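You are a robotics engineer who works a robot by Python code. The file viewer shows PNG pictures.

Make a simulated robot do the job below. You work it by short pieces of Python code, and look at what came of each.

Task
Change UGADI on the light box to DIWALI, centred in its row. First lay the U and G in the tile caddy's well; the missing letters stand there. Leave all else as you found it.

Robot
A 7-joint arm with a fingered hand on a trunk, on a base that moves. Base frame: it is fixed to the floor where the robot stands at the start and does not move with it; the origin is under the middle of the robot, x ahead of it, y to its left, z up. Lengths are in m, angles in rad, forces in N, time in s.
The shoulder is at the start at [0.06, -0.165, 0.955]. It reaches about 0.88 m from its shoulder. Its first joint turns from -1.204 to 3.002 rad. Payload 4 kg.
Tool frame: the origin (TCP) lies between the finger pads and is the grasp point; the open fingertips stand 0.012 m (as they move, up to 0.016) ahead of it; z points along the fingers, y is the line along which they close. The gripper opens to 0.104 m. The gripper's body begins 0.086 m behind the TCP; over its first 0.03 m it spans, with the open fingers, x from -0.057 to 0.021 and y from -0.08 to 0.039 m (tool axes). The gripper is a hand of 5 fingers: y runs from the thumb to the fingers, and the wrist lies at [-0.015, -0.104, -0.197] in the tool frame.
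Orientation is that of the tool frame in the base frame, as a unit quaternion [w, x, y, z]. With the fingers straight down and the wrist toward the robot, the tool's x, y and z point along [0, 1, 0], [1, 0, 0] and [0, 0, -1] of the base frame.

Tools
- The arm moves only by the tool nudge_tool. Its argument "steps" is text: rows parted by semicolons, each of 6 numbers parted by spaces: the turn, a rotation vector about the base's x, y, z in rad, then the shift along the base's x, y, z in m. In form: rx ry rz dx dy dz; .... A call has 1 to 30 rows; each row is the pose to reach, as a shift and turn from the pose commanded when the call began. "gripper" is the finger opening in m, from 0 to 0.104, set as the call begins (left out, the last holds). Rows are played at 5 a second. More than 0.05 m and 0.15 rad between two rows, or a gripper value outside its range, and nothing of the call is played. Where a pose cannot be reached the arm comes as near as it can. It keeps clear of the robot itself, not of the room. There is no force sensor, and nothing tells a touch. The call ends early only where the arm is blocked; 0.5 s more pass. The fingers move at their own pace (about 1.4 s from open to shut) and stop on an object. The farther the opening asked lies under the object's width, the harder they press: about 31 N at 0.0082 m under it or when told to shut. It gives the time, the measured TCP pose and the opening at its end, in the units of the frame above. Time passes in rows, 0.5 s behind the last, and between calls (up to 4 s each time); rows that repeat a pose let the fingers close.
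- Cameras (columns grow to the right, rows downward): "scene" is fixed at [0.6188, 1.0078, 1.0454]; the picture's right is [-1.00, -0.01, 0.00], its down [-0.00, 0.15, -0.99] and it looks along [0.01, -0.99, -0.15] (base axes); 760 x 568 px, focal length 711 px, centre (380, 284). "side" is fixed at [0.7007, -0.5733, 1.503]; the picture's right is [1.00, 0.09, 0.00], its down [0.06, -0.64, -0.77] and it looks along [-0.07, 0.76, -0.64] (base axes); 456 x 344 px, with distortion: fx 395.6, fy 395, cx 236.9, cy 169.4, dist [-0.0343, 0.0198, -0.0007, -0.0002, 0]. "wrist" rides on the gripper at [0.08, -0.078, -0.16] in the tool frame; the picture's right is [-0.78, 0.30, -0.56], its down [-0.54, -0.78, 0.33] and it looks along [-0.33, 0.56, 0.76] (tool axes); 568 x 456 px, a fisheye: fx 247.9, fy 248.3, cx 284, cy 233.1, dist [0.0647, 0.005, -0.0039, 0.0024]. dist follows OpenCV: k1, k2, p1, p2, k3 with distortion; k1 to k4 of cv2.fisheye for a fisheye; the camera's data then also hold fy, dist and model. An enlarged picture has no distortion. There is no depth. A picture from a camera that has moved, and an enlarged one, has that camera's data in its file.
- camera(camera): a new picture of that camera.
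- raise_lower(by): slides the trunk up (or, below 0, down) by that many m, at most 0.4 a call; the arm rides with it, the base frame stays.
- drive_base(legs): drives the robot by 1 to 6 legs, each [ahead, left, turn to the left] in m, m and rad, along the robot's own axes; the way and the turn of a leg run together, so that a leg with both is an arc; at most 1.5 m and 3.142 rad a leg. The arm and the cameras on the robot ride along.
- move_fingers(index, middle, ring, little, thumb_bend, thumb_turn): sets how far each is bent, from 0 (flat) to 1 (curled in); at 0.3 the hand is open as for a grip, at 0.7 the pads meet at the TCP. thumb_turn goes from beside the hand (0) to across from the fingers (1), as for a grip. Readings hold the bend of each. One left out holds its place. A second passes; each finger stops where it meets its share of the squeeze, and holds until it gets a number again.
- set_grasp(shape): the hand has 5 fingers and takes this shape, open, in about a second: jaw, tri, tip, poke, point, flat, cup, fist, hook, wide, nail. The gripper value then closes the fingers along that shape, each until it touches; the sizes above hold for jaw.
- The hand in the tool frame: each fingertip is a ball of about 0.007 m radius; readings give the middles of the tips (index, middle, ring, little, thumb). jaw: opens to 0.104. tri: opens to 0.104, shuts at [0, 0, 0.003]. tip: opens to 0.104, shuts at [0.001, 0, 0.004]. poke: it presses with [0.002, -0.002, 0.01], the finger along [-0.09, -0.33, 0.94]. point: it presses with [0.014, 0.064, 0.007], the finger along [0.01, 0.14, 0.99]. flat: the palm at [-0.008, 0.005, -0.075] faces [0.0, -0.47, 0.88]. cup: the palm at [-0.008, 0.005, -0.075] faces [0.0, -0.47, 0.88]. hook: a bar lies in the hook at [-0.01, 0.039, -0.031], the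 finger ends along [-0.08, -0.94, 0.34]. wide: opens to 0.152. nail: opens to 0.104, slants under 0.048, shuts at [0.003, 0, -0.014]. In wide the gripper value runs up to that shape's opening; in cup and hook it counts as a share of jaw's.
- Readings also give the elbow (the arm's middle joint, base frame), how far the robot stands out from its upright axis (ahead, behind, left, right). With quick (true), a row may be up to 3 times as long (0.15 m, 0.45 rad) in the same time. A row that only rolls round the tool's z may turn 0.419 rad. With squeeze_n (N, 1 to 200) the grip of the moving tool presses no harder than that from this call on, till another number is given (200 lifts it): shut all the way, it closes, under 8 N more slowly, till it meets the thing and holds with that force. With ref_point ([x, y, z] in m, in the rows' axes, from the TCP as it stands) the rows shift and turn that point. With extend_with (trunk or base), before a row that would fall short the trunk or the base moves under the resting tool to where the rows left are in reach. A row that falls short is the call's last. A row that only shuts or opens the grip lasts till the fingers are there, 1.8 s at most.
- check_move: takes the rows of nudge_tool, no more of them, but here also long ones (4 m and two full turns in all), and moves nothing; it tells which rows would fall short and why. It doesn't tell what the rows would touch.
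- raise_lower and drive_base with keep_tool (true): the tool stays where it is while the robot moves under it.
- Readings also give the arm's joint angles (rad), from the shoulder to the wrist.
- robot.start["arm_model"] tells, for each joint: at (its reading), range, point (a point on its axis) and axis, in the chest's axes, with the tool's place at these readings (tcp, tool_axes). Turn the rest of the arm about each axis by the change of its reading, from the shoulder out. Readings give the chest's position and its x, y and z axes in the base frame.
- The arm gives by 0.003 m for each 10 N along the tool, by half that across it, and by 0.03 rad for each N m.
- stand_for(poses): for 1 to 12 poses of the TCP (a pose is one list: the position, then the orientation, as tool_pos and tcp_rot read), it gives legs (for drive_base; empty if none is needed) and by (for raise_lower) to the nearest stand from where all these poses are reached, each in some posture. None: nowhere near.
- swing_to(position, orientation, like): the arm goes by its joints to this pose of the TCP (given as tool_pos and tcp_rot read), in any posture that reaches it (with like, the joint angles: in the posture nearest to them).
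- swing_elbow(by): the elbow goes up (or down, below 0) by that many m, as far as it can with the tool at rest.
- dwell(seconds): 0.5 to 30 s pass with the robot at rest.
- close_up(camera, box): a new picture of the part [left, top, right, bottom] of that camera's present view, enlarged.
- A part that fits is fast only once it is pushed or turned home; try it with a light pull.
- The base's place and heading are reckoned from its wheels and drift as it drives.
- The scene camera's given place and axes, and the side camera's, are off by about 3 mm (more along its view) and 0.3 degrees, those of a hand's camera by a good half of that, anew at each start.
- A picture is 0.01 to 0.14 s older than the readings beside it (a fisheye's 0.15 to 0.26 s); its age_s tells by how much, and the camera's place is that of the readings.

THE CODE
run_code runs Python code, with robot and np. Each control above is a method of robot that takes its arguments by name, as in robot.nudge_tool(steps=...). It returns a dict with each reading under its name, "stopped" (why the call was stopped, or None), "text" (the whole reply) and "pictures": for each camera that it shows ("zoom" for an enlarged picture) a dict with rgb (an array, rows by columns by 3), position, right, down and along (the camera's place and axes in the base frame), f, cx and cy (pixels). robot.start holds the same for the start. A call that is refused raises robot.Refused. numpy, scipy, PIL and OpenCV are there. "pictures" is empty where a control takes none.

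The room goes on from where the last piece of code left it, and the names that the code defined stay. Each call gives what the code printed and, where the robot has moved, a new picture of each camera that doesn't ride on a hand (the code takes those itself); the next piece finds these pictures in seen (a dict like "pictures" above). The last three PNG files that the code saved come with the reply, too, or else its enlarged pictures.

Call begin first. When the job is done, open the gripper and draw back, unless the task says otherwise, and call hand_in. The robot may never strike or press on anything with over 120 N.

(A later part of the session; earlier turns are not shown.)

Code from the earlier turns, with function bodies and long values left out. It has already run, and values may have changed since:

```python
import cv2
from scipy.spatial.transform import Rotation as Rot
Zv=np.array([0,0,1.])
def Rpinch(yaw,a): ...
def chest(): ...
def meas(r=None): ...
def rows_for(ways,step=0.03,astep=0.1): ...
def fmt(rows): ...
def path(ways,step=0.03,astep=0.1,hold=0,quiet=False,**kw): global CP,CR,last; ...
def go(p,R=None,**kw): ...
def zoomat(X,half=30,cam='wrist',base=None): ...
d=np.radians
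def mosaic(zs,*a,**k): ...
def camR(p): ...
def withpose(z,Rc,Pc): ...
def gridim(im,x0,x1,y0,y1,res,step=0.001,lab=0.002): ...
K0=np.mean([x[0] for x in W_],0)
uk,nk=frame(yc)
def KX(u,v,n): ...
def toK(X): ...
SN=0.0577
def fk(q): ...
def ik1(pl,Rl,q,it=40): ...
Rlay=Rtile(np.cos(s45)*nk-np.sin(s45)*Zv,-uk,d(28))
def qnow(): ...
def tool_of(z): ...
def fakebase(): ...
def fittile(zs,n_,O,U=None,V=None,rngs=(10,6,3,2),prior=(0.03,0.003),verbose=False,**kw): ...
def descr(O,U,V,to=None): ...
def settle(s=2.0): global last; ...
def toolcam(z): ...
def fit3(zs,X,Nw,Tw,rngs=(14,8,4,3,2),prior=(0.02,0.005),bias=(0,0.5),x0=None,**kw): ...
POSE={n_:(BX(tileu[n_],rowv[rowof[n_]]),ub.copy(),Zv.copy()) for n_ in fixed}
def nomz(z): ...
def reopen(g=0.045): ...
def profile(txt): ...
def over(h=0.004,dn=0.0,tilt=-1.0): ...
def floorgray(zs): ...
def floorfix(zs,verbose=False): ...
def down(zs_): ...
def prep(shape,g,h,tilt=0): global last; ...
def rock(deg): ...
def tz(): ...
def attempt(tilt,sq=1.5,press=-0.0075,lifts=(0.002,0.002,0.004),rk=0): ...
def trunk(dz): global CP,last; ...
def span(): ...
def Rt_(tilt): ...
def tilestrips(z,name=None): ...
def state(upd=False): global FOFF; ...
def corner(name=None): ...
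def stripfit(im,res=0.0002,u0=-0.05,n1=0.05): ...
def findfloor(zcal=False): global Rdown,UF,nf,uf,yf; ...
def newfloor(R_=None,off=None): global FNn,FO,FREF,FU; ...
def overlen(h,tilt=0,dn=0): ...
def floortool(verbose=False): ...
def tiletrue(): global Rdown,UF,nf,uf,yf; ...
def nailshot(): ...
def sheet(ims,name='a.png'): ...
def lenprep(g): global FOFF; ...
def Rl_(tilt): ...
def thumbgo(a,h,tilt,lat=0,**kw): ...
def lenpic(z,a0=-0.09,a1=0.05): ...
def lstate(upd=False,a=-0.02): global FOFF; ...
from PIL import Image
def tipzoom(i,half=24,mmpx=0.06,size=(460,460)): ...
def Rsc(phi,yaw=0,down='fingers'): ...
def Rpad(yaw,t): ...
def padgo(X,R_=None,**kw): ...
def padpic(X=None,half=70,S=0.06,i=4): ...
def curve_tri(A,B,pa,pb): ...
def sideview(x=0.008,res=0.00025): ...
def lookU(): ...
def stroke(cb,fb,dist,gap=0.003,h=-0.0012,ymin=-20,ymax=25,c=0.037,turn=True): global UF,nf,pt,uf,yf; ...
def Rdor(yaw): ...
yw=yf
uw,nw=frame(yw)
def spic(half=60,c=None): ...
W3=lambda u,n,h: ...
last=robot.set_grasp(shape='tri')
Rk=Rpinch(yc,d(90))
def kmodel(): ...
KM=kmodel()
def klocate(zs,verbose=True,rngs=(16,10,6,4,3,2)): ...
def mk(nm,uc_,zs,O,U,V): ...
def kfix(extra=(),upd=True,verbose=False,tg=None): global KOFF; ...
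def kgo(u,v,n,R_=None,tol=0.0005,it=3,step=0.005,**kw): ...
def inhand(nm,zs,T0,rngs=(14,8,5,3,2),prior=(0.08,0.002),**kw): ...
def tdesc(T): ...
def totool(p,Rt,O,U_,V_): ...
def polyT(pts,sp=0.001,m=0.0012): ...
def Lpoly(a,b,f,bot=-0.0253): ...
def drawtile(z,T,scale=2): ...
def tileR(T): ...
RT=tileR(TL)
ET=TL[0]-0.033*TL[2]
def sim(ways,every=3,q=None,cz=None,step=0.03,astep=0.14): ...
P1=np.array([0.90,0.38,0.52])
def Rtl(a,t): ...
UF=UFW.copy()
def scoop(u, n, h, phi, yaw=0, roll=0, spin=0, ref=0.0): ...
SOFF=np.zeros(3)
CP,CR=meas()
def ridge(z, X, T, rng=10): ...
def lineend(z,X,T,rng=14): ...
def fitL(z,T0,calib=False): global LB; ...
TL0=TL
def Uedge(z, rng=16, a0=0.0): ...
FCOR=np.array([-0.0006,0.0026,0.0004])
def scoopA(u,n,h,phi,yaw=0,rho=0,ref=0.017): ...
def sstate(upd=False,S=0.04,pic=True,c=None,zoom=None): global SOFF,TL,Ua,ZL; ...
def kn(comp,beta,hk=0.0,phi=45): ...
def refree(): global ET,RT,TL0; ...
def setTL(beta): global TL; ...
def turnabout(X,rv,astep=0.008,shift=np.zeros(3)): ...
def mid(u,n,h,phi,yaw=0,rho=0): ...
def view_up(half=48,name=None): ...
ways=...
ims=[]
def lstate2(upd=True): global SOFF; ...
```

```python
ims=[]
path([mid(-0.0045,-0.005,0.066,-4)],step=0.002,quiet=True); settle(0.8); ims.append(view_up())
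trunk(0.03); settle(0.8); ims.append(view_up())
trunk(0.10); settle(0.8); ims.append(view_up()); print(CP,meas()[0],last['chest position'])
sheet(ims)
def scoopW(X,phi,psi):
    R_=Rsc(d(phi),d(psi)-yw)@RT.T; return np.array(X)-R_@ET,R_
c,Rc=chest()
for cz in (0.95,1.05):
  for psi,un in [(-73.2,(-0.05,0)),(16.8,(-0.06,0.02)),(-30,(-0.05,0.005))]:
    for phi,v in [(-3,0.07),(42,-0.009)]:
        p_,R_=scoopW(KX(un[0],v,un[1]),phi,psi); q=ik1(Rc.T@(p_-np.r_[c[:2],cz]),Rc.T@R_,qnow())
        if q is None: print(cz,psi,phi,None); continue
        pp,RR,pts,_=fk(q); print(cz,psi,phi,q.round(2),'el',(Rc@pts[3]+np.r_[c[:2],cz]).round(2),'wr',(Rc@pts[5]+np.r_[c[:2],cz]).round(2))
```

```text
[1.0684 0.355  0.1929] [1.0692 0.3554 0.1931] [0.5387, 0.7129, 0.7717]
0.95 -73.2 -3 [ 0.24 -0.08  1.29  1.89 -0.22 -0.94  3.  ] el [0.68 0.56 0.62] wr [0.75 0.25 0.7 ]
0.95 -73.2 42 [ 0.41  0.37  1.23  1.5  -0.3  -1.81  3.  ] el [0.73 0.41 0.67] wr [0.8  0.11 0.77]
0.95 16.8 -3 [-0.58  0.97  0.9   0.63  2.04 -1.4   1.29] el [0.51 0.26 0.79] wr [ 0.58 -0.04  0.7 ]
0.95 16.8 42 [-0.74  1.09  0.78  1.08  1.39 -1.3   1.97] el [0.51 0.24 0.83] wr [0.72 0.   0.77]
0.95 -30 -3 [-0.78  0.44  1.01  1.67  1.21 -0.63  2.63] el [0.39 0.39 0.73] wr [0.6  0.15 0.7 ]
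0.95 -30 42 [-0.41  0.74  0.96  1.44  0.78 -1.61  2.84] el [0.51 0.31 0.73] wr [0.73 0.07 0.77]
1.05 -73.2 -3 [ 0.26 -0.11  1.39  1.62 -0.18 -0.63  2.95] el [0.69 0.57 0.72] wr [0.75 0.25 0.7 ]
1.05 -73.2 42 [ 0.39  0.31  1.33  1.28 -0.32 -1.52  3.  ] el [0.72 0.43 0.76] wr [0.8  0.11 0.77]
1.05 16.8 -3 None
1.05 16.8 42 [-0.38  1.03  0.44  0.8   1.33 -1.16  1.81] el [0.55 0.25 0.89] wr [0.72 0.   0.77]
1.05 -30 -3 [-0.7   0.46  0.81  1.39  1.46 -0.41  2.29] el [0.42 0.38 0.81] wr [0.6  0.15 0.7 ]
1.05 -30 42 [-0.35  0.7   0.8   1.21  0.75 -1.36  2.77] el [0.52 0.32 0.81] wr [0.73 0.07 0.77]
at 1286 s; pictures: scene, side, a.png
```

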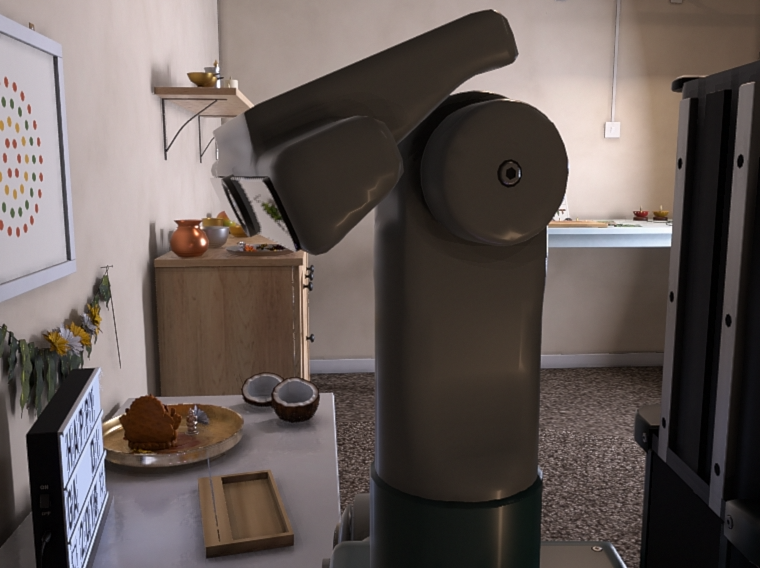

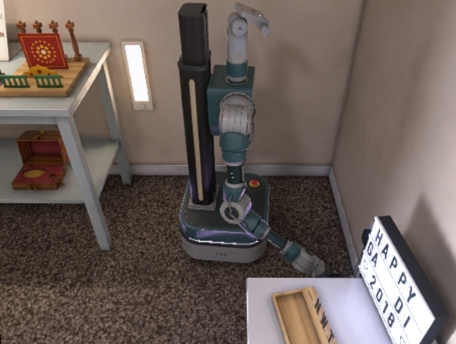

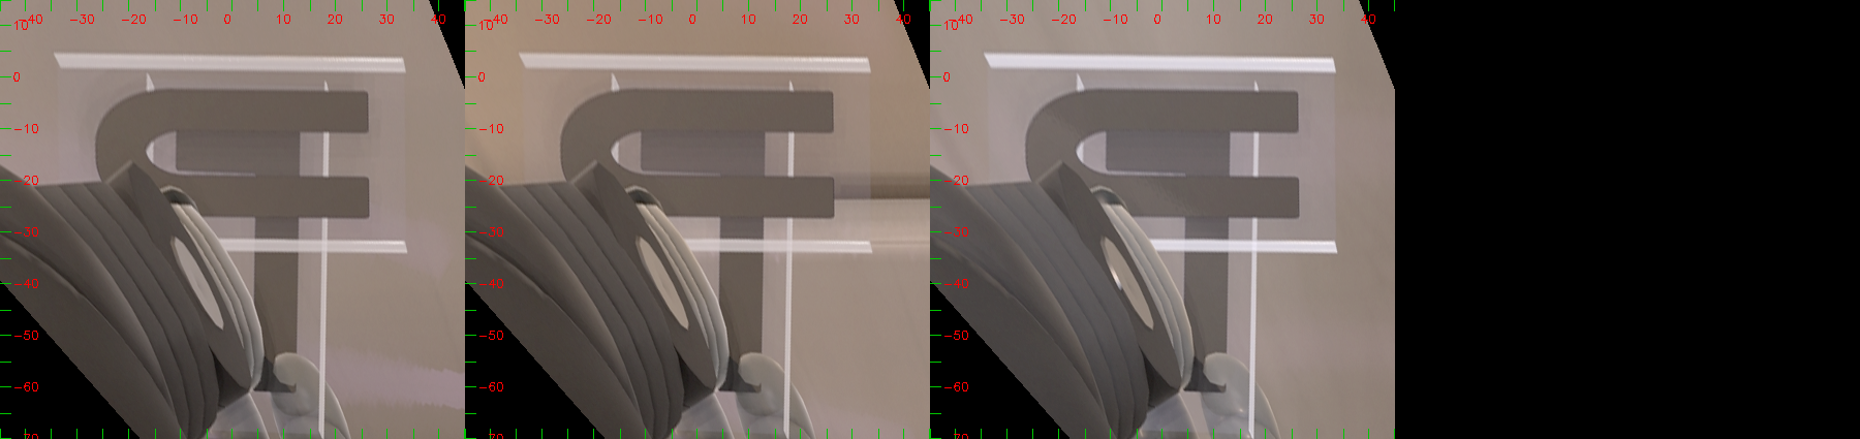

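```python
E0=CP+CR@ET; print(E0)
path([scoopW((1.06,0.36,E0[2]+0.02),-4,4.7)],step=0.006,quiet=True); trunk(0.16); settle(0.8); CP2=meas()[0]; print(CP,CP2,last['chest position'])
ims=[view_up()]
W1=[scoopW((1.0,0.36,0.48),-4,4.7),scoopW((0.99,0.34,0.62),-4,4.7),scoopW((0.90,0.22,0.62),-4,4.7),scoopW(KX(-0.06,0.085,0.015),-4,4.7)]
rows=sim(W1+[scoopW(KX(-0.06,0.03,0.015),8,4.7),scoopW(KX(-0.06,-0.009,0.015),42,4.7)],every=2)
print(robot.check_move(steps=fmt(rows_for(W1,0.1,0.3)))['text'])
sheet(ims)
```

```text
[1.1275 0.3608 0.1958]
[1.0008 0.3543 0.3729] [1.0001 0.3552 0.3712] [0.5381, 0.7123, 0.9319]
0 [-0.31  0.21  0.34  1.48  1.1  -0.49  2.07] el [0.51 0.47 0.61] wr [0.79 0.36 0.49]
2 [-0.41  0.19  0.4   1.68  1.   -0.57  2.21] el [0.48 0.48 0.62] wr [0.76 0.36 0.53]
4 [-0.51  0.17  0.46  1.86  0.96 -0.65  2.3 ] el [0.45 0.48 0.63] wr [0.74 0.36 0.58]
6 [-0.54  0.19  0.53  2.02  0.91 -0.78  2.43] el [0.44 0.48 0.64] wr [0.74 0.35 0.63]
8 [-0.55  0.23  0.61  2.16  0.9  -0.91  2.55] el [0.44 0.46 0.64] wr [0.73 0.34 0.69]
10 [-0.61  0.28  0.73  2.19  1.03 -0.95  2.54] el [0.42 0.44 0.66] wr [0.71 0.31 0.72]
12 [-0.7   0.32  0.86  2.1   1.26 -0.93  2.39] el [0.4  0.43 0.68] wr [0.68 0.26 0.72]
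14 [-0.76  0.35  0.98  1.97  1.46 -0.96  2.21] el [0.39 0.41 0.7 ] wr [0.64 0.22 0.72]
16 [-0.75  0.42  1.05  1.81  1.59 -1.02  2.08] el [0.4  0.39 0.7 ] wr [0.62 0.17 0.71]
18 [-0.74  0.5   1.11  1.61  1.68 -1.09  1.95] el [0.41 0.37 0.71] wr [0.6  0.11 0.71]
20 [-0.71  0.59  1.16  1.39  1.75 -1.17  1.82] el [0.43 0.34 0.72] wr [0.58 0.06 0.71]
22 [-0.67  0.71  1.19  1.12  1.8  -1.26  1.68] el [0.45 0.31 0.73] wr [0.56 0.01 0.71]
24 [-0.71  0.76  1.08  1.13  1.68 -1.19  1.77] el [0.45 0.3  0.75] wr [0.59 0.01 0.7 ]
26 [-0.82  0.86  1.02  1.22  1.55 -1.18  2.  ] el [0.45 0.28 0.78] wr [0.63 0.02 0.74]
28 [-0.9   0.99  0.95  1.25  1.44 -1.24  2.2 ] el [0.47 0.26 0.81] wr [0.68 0.02 0.76]
29 [-0.92  1.06  0.91  1.25  1.4  -1.28  2.28] el [0.48 0.24 0.83] wr [0.71 0.03 0.77]
every row is in reach
fingertips at the last pose, as now bent (base frame): [[0.769, 0.002, 0.602], [0.767, 0.019, 0.601], [0.698, 0.029, 0.61], [0.692, 0.041, 0.61], [0.766, 0.011, 0.613]]
at 1292 s; pictures: scene, side, a.png
```

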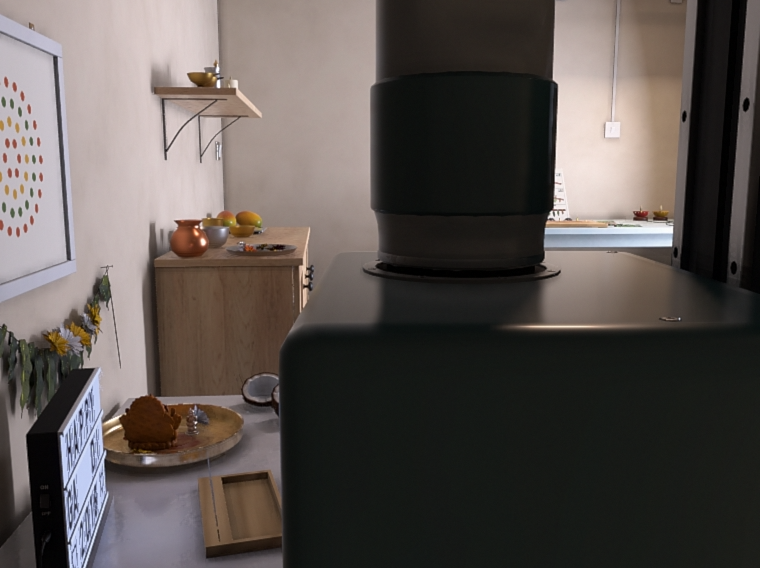

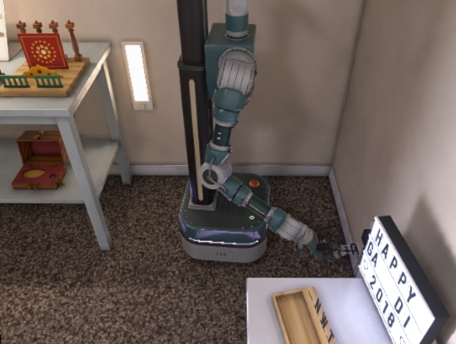

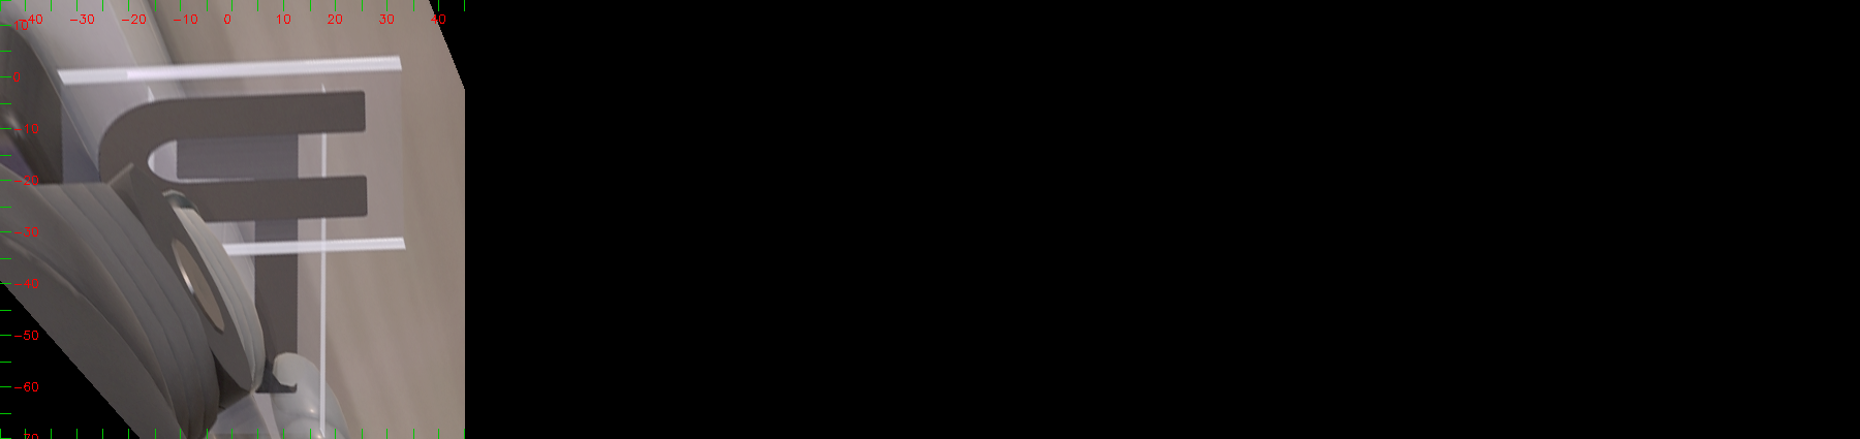

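```python
ims=[]
for w in W1:
    path([w],step=0.007,quiet=True); settle(0.6); ims.append(view_up()); print(qnow(),last['fingertips'][0],last['fingertips'][1],last['fingertips'][4])
sheet(ims)
r=robot.camera(camera='wrist'); Image.fromarray((255*(r['pictures']['wrist']['rgb']/255.)**0.8).astype(np.uint8)).resize((852,684)).save('b.png')
```

```text
[-0.52   0.202  0.429  1.85   0.951 -0.611  2.342] [0.0089, 0.0056, 0.0043] [-0.0095, 0.0066, 0.0041] [-0.0012, -0.0059, 0.0024]
[-0.572  0.284  0.642  2.211  0.915 -0.935  2.637] [0.0089, 0.0056, 0.0043] [-0.0095, 0.0066, 0.0041] [-0.0012, -0.0059, 0.0024]
[-0.777  0.368  0.965  1.972  1.466 -0.935  2.22 ] [0.0089, 0.0056, 0.0043] [-0.0089, 0.0049, 0.0036] [-0.0008, -0.0055, 0.0029]
[-0.667  0.712  1.185  1.121  1.798 -1.251  1.681] [0.0094, 0.0063, 0.0041] [-0.009, 0.0058, 0.0039] [0.0, -0.0062, 0.003]
at 1316 s; pictures: scene, side, a.png, b.png
```

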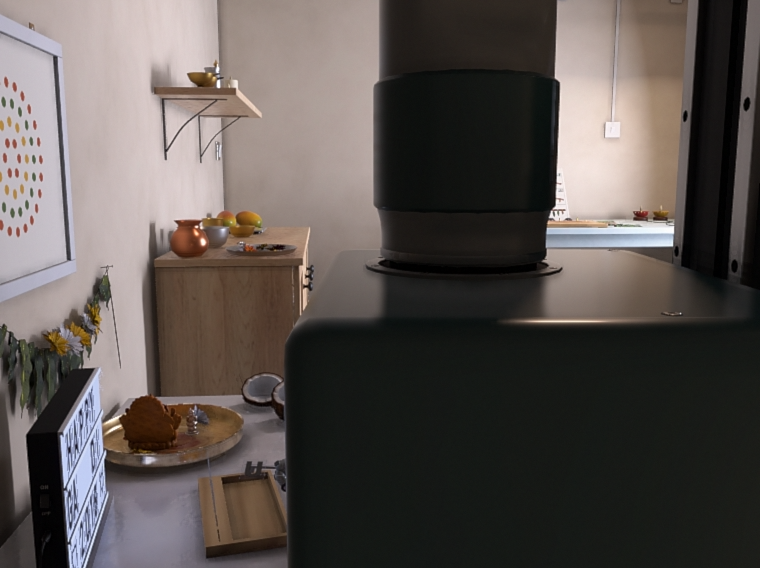

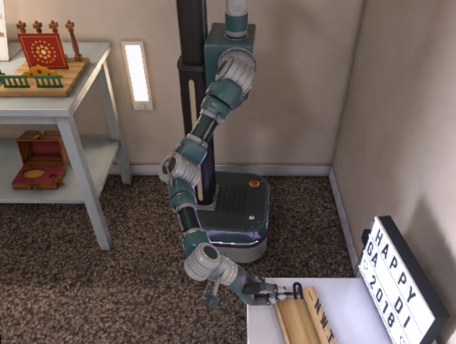

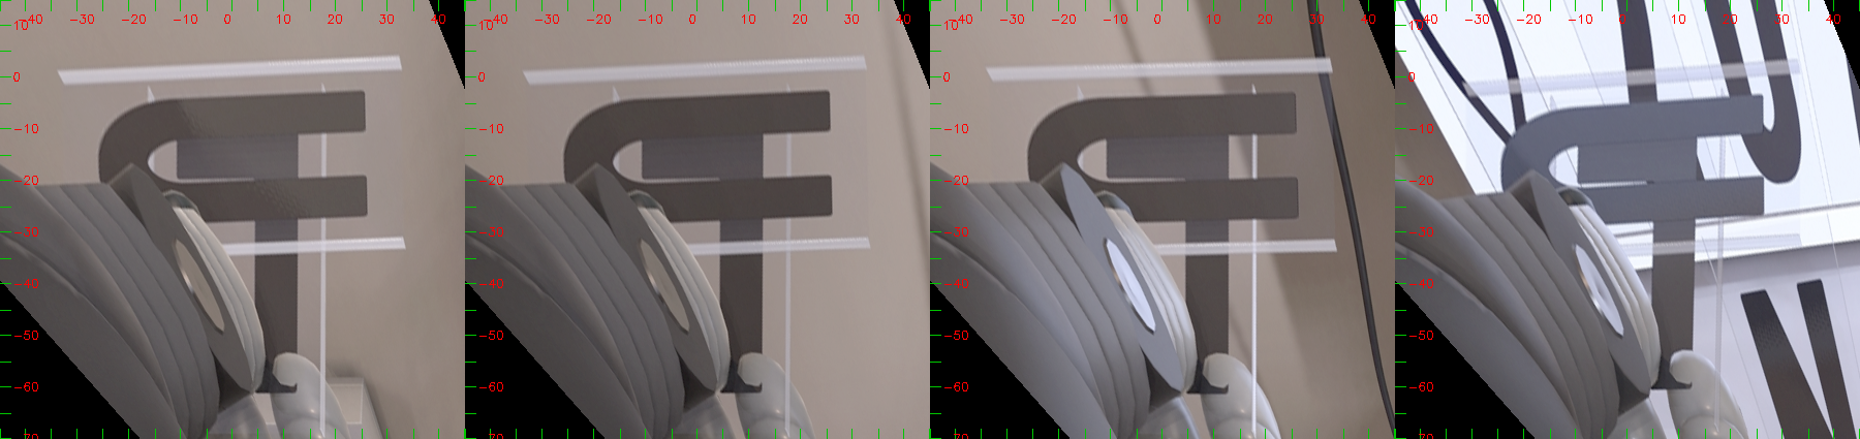

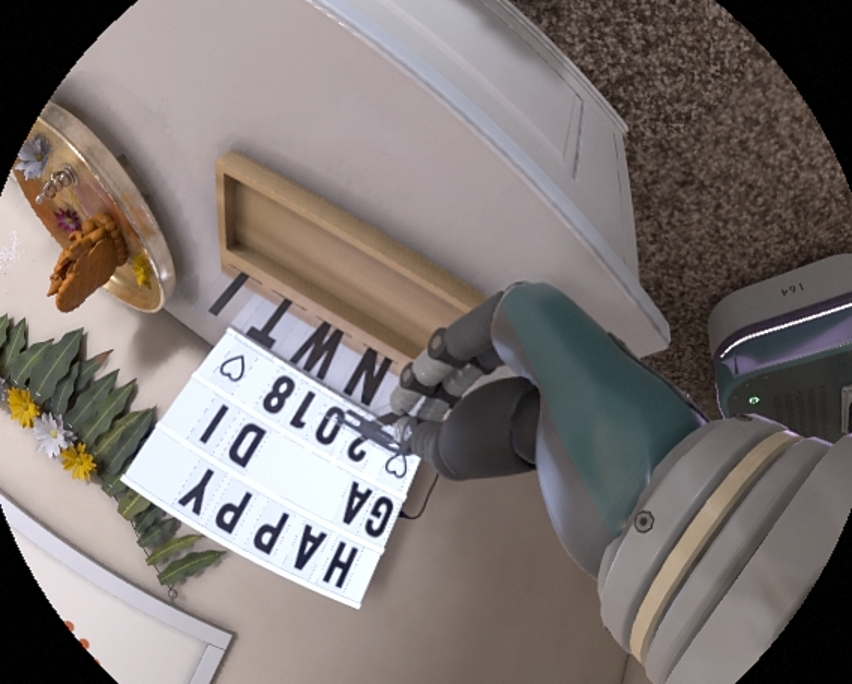

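```python
def klocate(zs,verbose=True,rngs=(16,10,6,4,3,2),prior=(0.002,0.004)):
    Rm,t,info=fit3(zs,*KM,rngs=rngs,prior=prior,mincon=12,ratio=0.88)
    if verbose: print('kfit',info['n'],info['of'],round(info['rms'],2),'x',(info['x'][:6]*1e3).round(2),'sd',(info['sd'][:6]*1e3).round(2))
    return [withpose(z,Rm.T@camR(z),Rm.T@(z['position']-t)) for z in zs],info
def kpic(zs,u0=-0.125,u1=0.0,h=-0.013,res=0.00028,n0=-0.055,n1=0.07):
    return gridim(mosaic(zs,K0+h*Zv,uk,nk,u0,u1,n0,n1,res=res),u0,u1,n0,n1,res,0.005,0.02)
KOFF=np.zeros(3); PS=12
path([scoopW(KX(-0.055,0.045,-0.005),-2,PS)],step=0.005,astep=0.02,quiet=True); settle(1)
TG=[(KX(-0.03,0,0.02),70),(KX(0.06,0,0.0),70)]
p,Rt,zc=kfix(tg=TG,verbose=True); print('edge',toK(p+Rt@ET)*1e3); ims=[kpic(zc,h=0)]
for ph,v in [(5,0.027),(10,0.019),(14,0.012)]:
    path([scoopW(KX(-0.055,v,-0.005)-KOFF,ph,PS)],step=0.002,astep=0.02,quiet=True); settle(1); p,Rt,zc=kfix(tg=TG); print('edge',toK(p+Rt@ET)*1e3); ims.append(cv2.resize(view_up(),ims[0].shape[1::-1]))
sheet(ims)
```

```text
kfit 324 330 0.17 x [ 2.61 -0.79  2.39 -1.9  -3.03  2.25] sd [0.44 0.23 0.8  0.07 0.02 0.03]
tool K [-61.74  42.55 -60.49] rot [-2.8  3.2 -8.1] n 324 330 0.17 KOFF [ 2.9  3.7 -1.6]
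edge [-57.2024  43.1441  -1.1669]
tool K [-58.99  33.06 -63.65] rot [ 0.6 -2.8 -1.1] n 365 368 0.17 KOFF [ 3.3  3.7 -2. ]
edge [-54.89    26.7872  -4.6228]
tool K [-59.75  31.58 -63.28] rot [-2.5  1.7 -1.3] n 381 383 0.2 KOFF [ 3.   4.5 -1. ]
edge [-55.6853  19.8816  -5.0828]
tool K [-58.56  28.04 -62.23] rot [-0.1 -1.3 -1. ] n 378 382 0.19 KOFF [ 3.2  4.2 -0.6]
edge [-54.6008  12.4964  -4.925 ]
at 1328 s; pictures: scene, side, a.png
```

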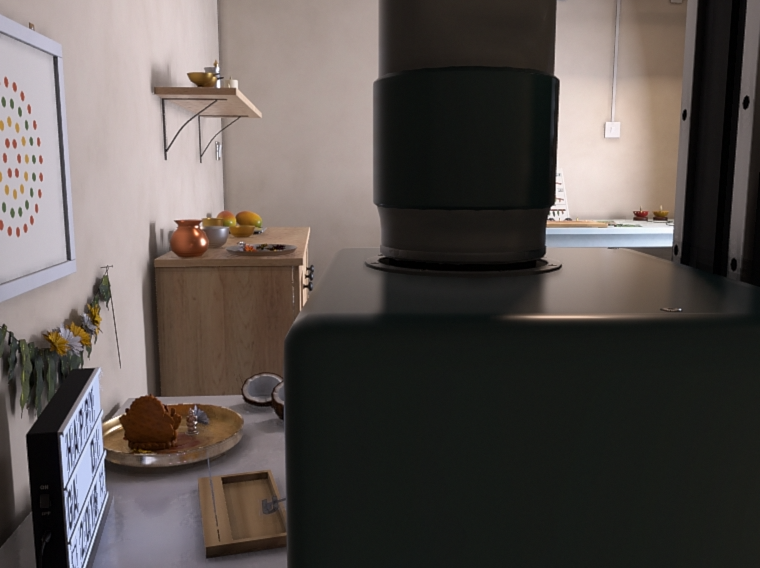

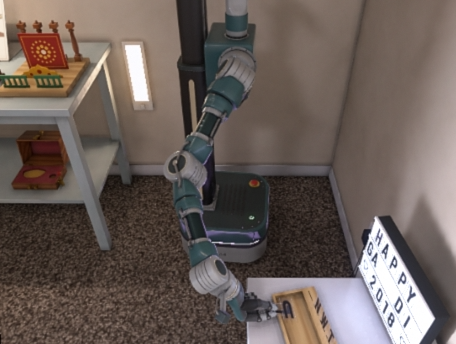

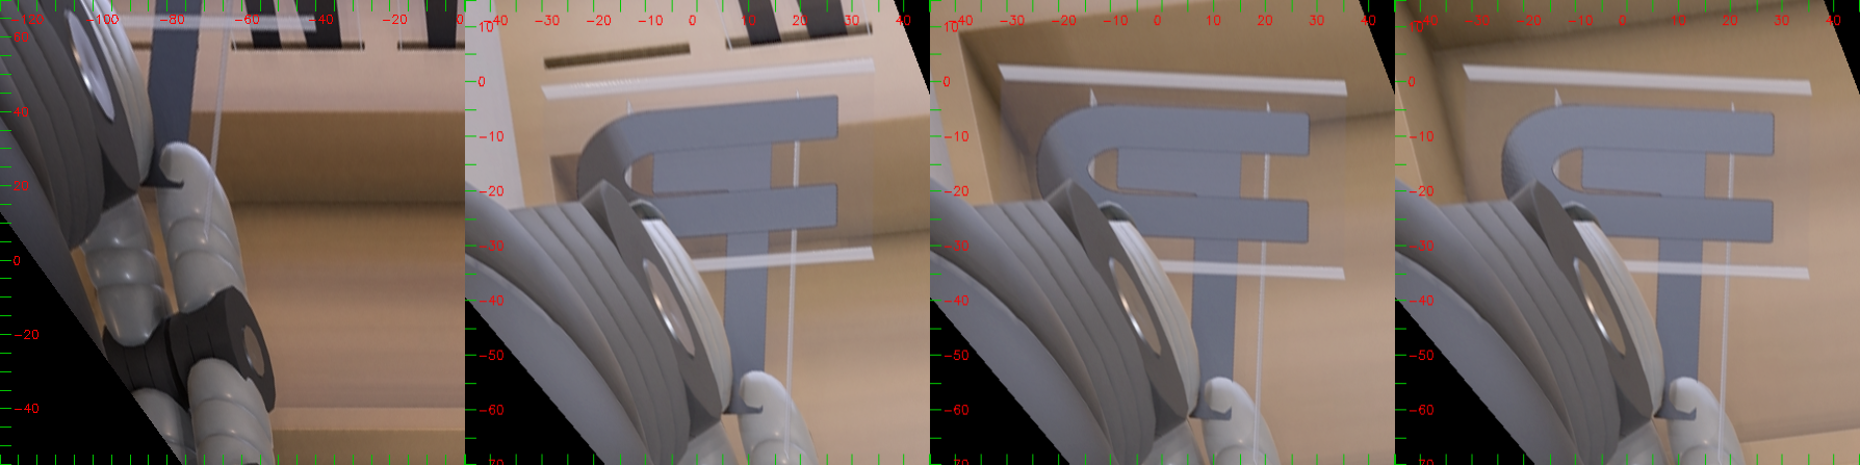

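```python
ims=[]
for ph,v in [(18,0.005),(22,-0.002),(26,-0.007),(32,-0.009)]:
    path([scoopW(KX(-0.055,v,-0.005)-KOFF,ph,PS)],step=0.002,astep=0.02,quiet=True); settle(1); p,Rt,zc=kfix(tg=TG); print('edge',toK(p+Rt@ET)*1e3); ims.append(kpic(zc))
sheet(ims)
```

```text
tool K [-58.73  23.93 -60.9 ] rot [-3.3  0.6 -0.8] n 372 375 0.19 KOFF [ 3.3  4.2 -1.2]
edge [-54.8406   4.2706  -4.8733]
tool K [-57.06  20.76 -59.26] rot [ 0.6  4.6 -0.3] n 367 370 0.19 KOFF [ 4.1  2.7 -1.9]
edge [-53.4189  -2.9235  -4.8   ]
tool K [-58.38  20.82 -58.01] rot [-0.9 -3.2  0.4] n 362 366 0.21 KOFF [ 3.9  2.5 -1.3]
edge [-54.8315  -6.2361  -5.1308]
tool K [-58.    23.99 -54.51] rot [ 4.2 -1.5 -0.6] n 356 374 0.21 KOFF [ 4.2  2.3 -0.9]
edge [-54.8314  -8.478   -4.7462]
at 1337 s; pictures: scene, side, a.png
```

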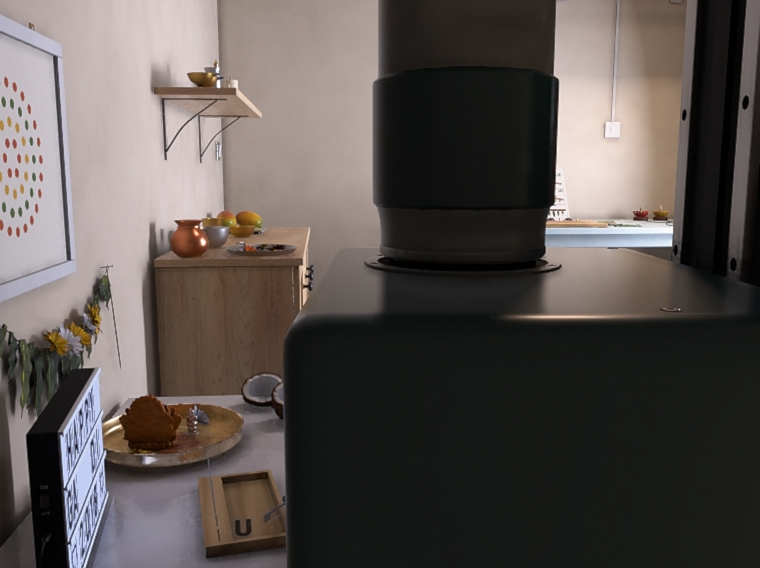

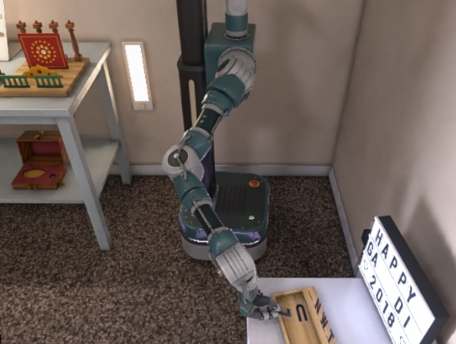

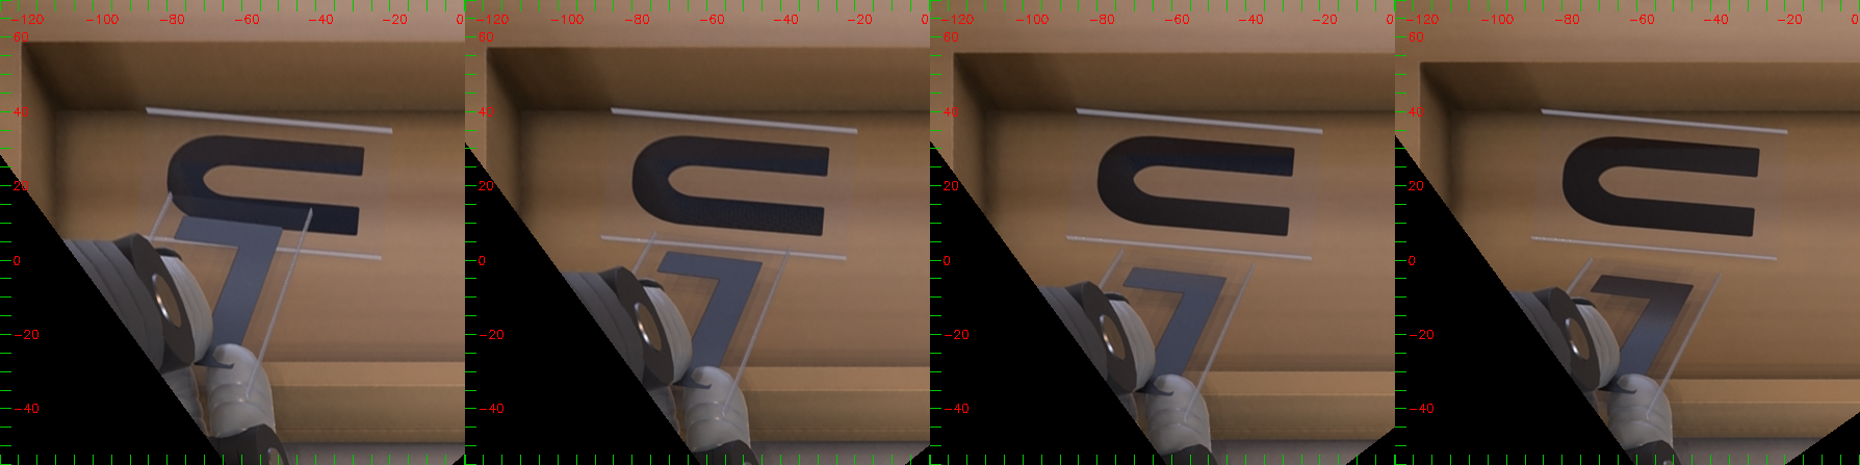

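```python
go(CP+0.04*Zv-0.005*nk,step=0.008,quiet=True); trunk(0.055); settle(0.5); CP,CR=meas()
ways=[(np.array([0.86,0.20,0.66]),Rsc(d(40))),(np.array([0.96,0.36,0.56]),Rsc(d(45))),(P1+[0.08,-0.01,-0.04],Rsc(d(50))),(P1+[0.06,0,-0.02],Rtl(-130,28)),(P1+[0.03,0,0],Rtl(-75,12)),(P1,Rpinch(d(-20),d(90))),(np.array([0.89,0.37,0.62]),Rk),(np.array([0.87,0.25,0.70]),Rk),(KX(-0.0897,0.12,SN),Rk)]
rows=sim(ways,every=6)
path(ways[:3],step=0.02); path(ways[3:],step=0.02); settle(1.5); pm,Rm=meas()
z=nomz(zoomat(pm+Rm@[0,0,0.03],half=32,base=fakebase()))
TL,inf=inhand('L',[z],TL0,rngs=(24,14,8,5,3,2),prior=(0.08,0.003)); print(tdesc(TL),inf['n'],inf['of'],round(inf['rms'],2))
Image.fromarray(drawtile(z,TL,1)).save('a.png')
```

```text
0 [-0.9   0.94  1.09  1.28  1.44 -1.36  2.05] el [0.45 0.26 0.86] wr [0.66 0.01 0.85]
6 [-0.92  0.92  0.94  1.89  1.25 -1.38  2.82] el [0.45 0.27 0.86] wr [0.76 0.18 0.86]
fail at 8 [0.8725 0.22   0.6475]
at [0.9783 0.3704 0.4786] err mm [-1.7  0.4 -1.4] rot [-0.005  0.009  0.001] gap 0.0001 q [0.028, 0.223, 0.286, 1.669, 0.22, -1.71, 2.8] chest z 0.989
at [0.8543 0.0573 0.6463] err mm [-0.5  0.6 -0.5] rot [ 0.008 -0.009  0.004] gap 0.0001 q [0.461, 1.756, -1.306, 1.145, -0.112, 0.791, 1.475] chest z 0.9876
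O [ 0.4  -0.11 25.64]  U [-0.996 -0.068  0.05 ] V [-0.056  0.079 -0.995] 192 194 0.09
at 1360 s; pictures: scene, side, a.png
```

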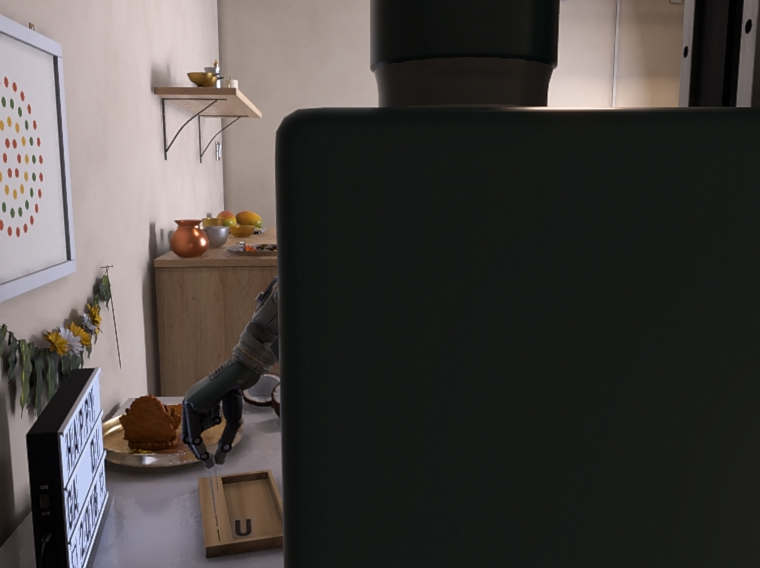

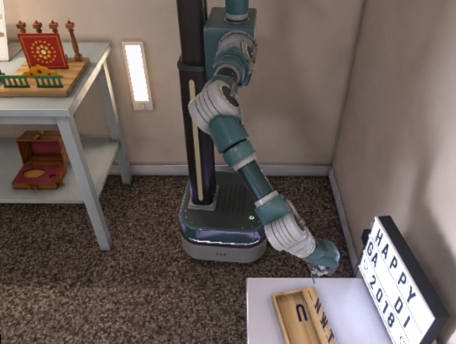

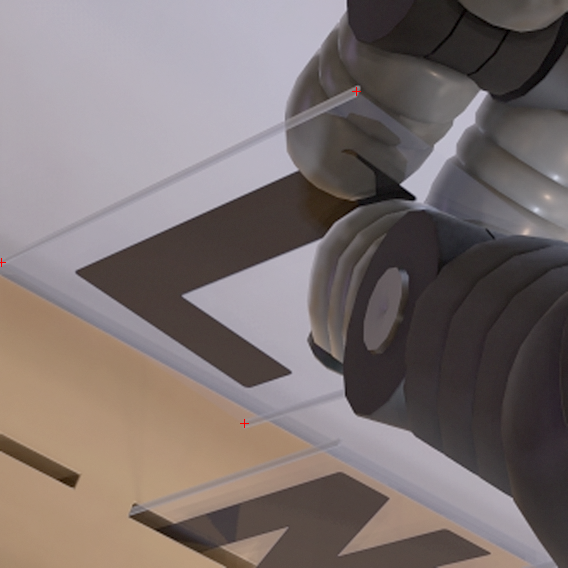

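```python
HT=TL; KR=np.eye(3)
def heldK(nm,upd=True,tg=None,half=34,rngs=(14,8,5,3,2),pic=True):
    global HT,KR,ZK
    pm,Rm=meas(); u_=float(np.clip(toK(pm+Rm@HT[0])[0],-0.09,0.09))
    p,Rt,zc=kfix(extra=[(pm+Rm@(HT[0]-0.008*HT[2]),half)],tg=tg or [(KX(u_+0.03,0,SN-0.02),70),(KX(u_,0,-0.01),75)],upd=upd); ZK=zc
    HT,inf=inhand(nm,zc[:1],HT,rngs=rngs,prior=(0.08,0.003))
    if upd: KR=Rt@CR.T
    O,U_,V_=p+Rt@HT[0],Rt@HT[1],Rt@HT[2]
    print('  tile',descr(O,U_,V_,toK),'corners',[(toK(O+a*U_-0.033*V_)*1e3).round(2) for a in (-0.017,0.017)],inf['n'],inf['of'],round(inf['rms'],2),'| in hand',(HT[0]*1e3).round(1))
    return drawtile(zc[0],HT,1) if pic else (O,U_,V_)
def tilepose(Xb,U_,V_,T=None):
    # tool pose that puts the middle of the held tile's lower edge at Xb, axes U_,V_
    O,Ut,Vt=HT if T is None else T; R_=np.c_[U_,V_,np.cross(U_,V_)]@np.c_[Ut,Vt,np.cross(Ut,Vt)].T
    return Xb-R_@(O-0.033*Vt),R_
def ktile(u,v,n,roll=0,lean_=0,step=0.004,T=None):
    Rm=Rot.from_rotvec(-d(lean_)*uk).as_matrix()@Rot.from_rotvec(-d(roll)*nk).as_matrix()
    p_,R_=tilepose(KX(u,v,n),Rm@uk,Rm@Zv,T); go(p_-KOFF,R_,step=step,astep=0.03,quiet=True)
ims=[heldK('L')]
for v in (0.02,0.006,0.002):
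    ktile(-0.0897,v,SN); settle(1.5); ims.append(heldK('L'))
sheet(ims); print(qnow())
```

```text
tool K [-91.83 120.51  61.3 ] rot [ 2.1 18.2  4.8] n 390 403 0.24 KOFF [2.8 3.1 0.5]
  tile c [-92.48  95.19  60.62] roll -3.21 yaw -3.70 lean 5.48 corners [array([-111.47,   63.35,   58.56]), array([-77.59,  61.45,  56.37])] 192 195 0.09 | in hand [ 0.5 -0.3 25.3]
tool K [-88.92  77.26  53.22] rot [2.7 0.7 3.5] n 376 396 0.2 KOFF [ 0.7  0.8 -0.5]
  tile c [-88.17  51.93  55.01] roll -0.17 yaw 0.19 lean 0.11 corners [array([-105.26,   18.98,   54.89]), array([-71.26,  18.88,  55.  ])] 192 194 0.09 | in hand [ 0.5 -0.3 25.4]
tool K [-90.37  63.47  56.4 ] rot [ 4.2 -4.3  3.9] n 357 379 0.2 KOFF [ 1.3  0.8 -1.3]
  tile c [-89.58  38.1   58.4 ] roll -0.16 yaw 0.23 lean -0.28 corners [array([-106.68,    5.15,   58.5 ]), array([-72.68,   5.05,  58.63])] 192 194 0.09 | in hand [ 0.4 -0.3 25.5]
tool K [-90.45  61.45  55.94] rot [ 3.7 -3.9  3.9] n 368 391 0.2 KOFF [ 1.4  0.7 -0.3]
  tile c [-89.65  36.08  57.94] roll -0.14 yaw 0.22 lean -0.27 corners [array([-106.74,    3.12,   58.03]), array([-72.74,   3.04,  58.16])] 192 194 0.1 | in hand [ 0.4 -0.3 25.5]
[ 0.478  1.634 -1.463  1.03   0.175  0.806  1.121]
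at 1369 s; pictures: scene, side, a.png
```

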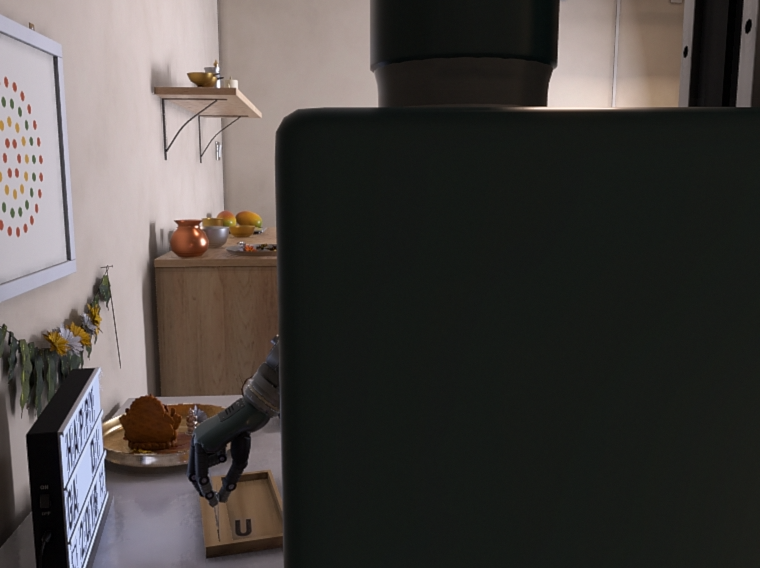

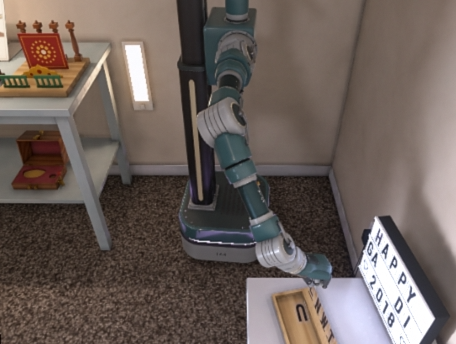

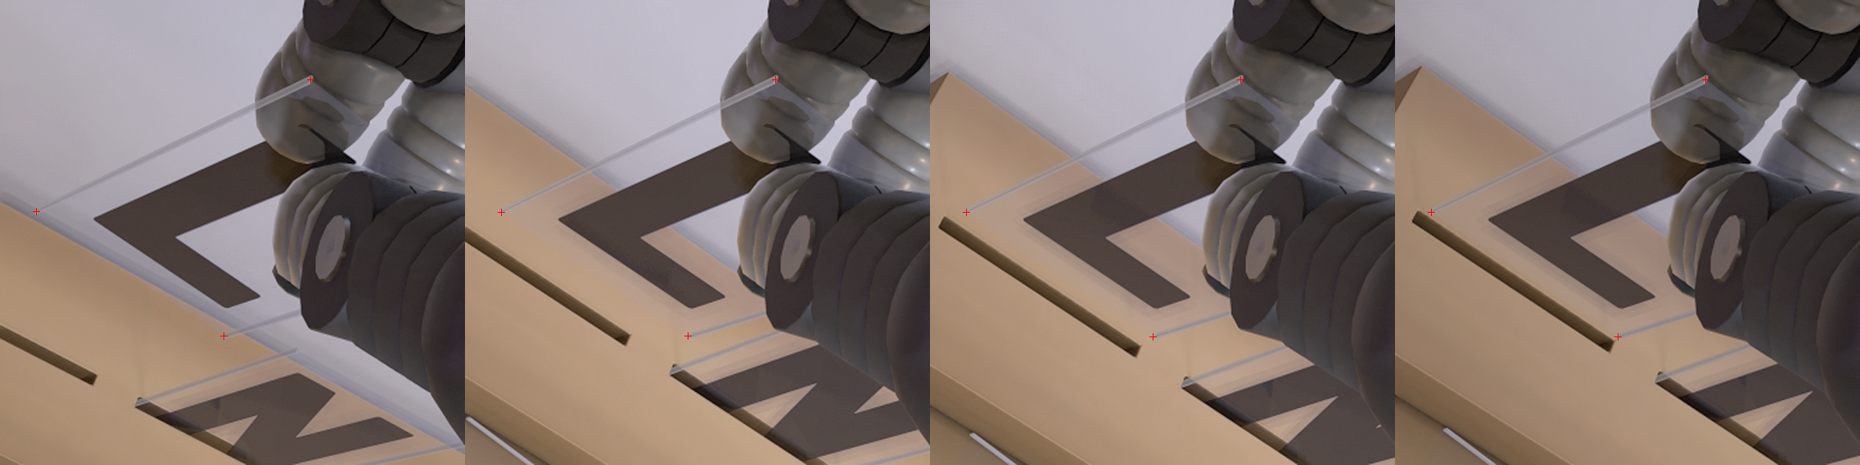

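```python
ims=[]; T0=HT
for v in (0.001,-0.001,-0.003):
    ktile(-0.0897,v,SN,step=0.001,T=T0); settle(1.2); ims.append(heldK('L'))
sheet(ims)
```

```text
tool K [-90.43  59.17  56.63] rot [ 3.6 -3.4  3.9] n 355 377 0.2 KOFF [ 2.2  0.8 -0.5]
  tile c [-89.63  33.77  58.62] roll -0.14 yaw 0.22 lean -0.24 corners [array([-106.71,    0.81,   58.69]), array([-72.71,   0.73,  58.83])] 192 194 0.09 | in hand [ 0.4 -0.2 25.5]
tool K [-90.62  57.17  55.58] rot [ 3.8 -4.8  3.8] n 355 384 0.21 KOFF [ 2.   0.8 -0.7]
  tile c [-89.82  31.8   57.6 ] roll -0.13 yaw 0.22 lean -0.32 corners [array([-106.89,   -1.16,   57.72]), array([-72.89,  -1.24,  57.85])] 193 195 0.1 | in hand [ 0.4 -0.3 25.5]
tool K [-90.31  54.86  55.62] rot [ 4.3 -4.5  4.1] n 352 382 0.21 KOFF [ 1.9  0.5 -1.2]
  tile c [-89.53  29.49  57.63] roll -0.17 yaw 0.24 lean -0.30 corners [array([-106.63,   -3.46,   57.73]), array([-72.63,  -3.55,  57.87])] 192 196 0.09 | in hand [ 0.4 -0.3 25.4]
at 1375 s; pictures: scene, side, a.png
```

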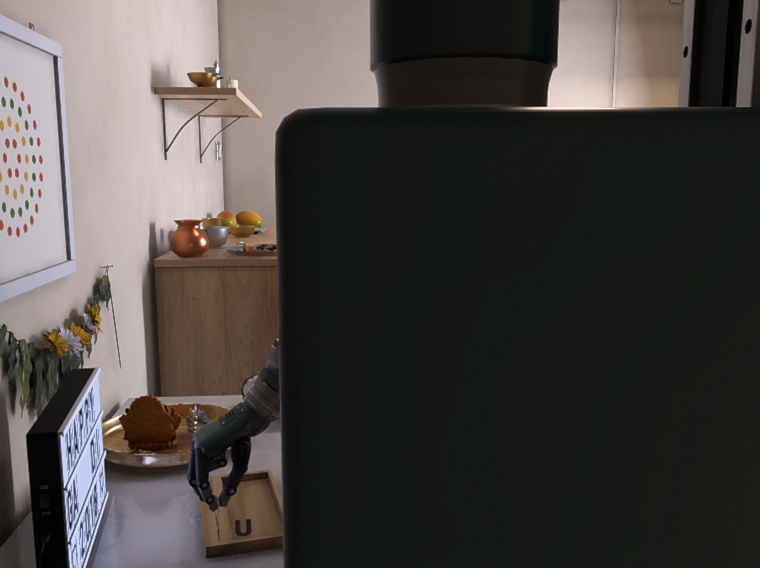

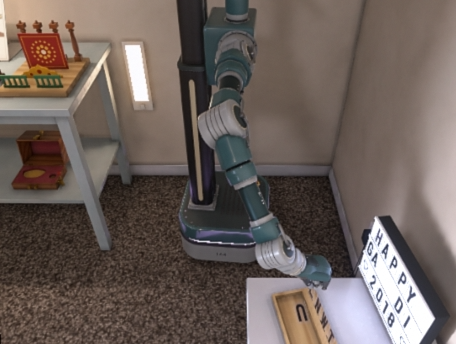

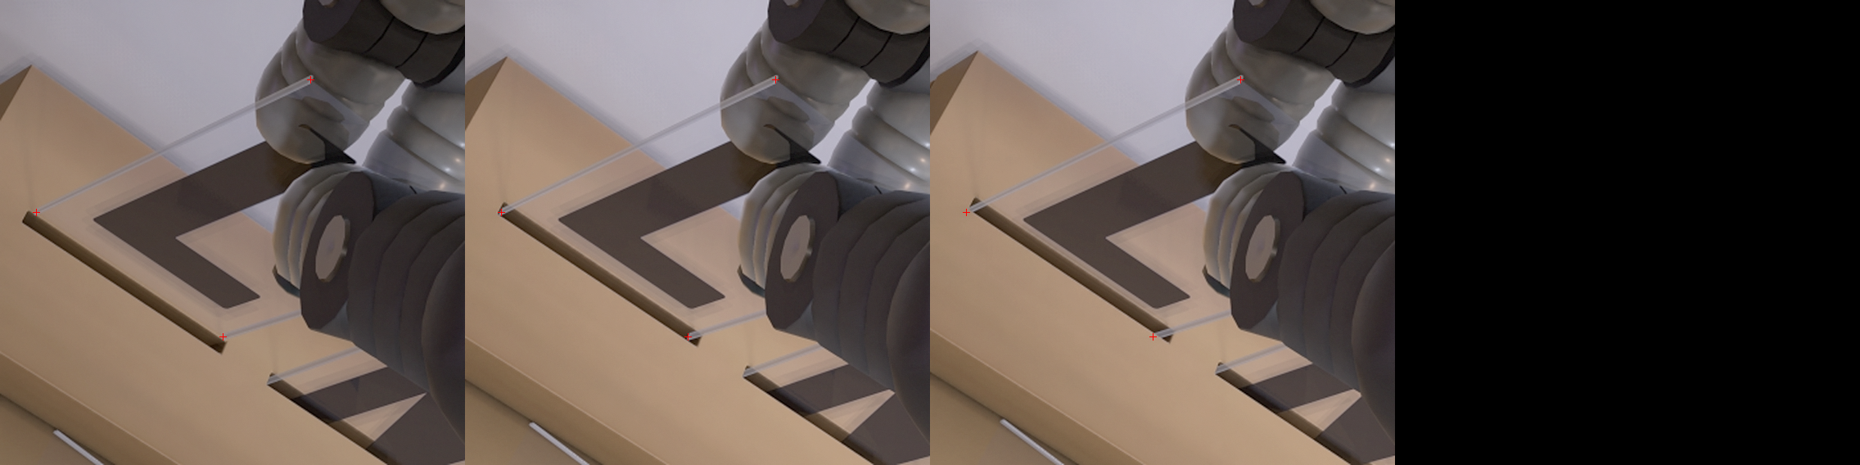

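```python
ims=[]
ktile(-0.0897,-0.0115,SN,step=0.002,T=T0); settle(1.2); ims.append(heldK('L'))
go(CP,gripper=0.02,hold=5,quiet=True); settle(1.0); print(last['finger_gap'])
go(CP+0.06*Zv,step=0.005,quiet=True); settle(1.5); p,Rt,zc=kfix()
O,U_,V_,inf=fittile(zc,'L',*POSE['kL'],rngs=(14,8,5,3,2),prior=(0.05,0.001),mincon=15,ratio=0.8); print('L',descr(O,U_,V_,toK),inf['n'],inf['of'])
ims.append(zc[0]['rgb']); sheet(ims)
print('Rlay' in globals() and Rlay)
```

```text
tool K [-91.    47.21  55.33] rot [ 4.4 -5.3  4.1] n 305 331 0.2 KOFF [ 1.3  0.8 -0.9]
  tile c [-90.43  21.71  56.84] roll -1.32 yaw -1.33 lean -0.86 corners [array([-108.17,  -10.88,   57.74]), array([-74.19, -11.67,  56.94])] 3 6 0.43 | in hand [ 0.7 -0.8 25.5]
0.0192
tool K [-90.63 105.96  55.88] rot [ 3.5 -6.   4. ] n 222 238 0.19 KOFF [ 1.9  0.6 -2.1]
L c [-92.49  28.05  54.88] roll 1.10 yaw -0.60 lean -1.20 406 422
[[-0.0632 -0.6771  0.7332]
 [-0.9412 -0.2039 -0.2694]
 [ 0.332  -0.7071 -0.6243]]
at 1385 s; pictures: scene, side, a.png
```

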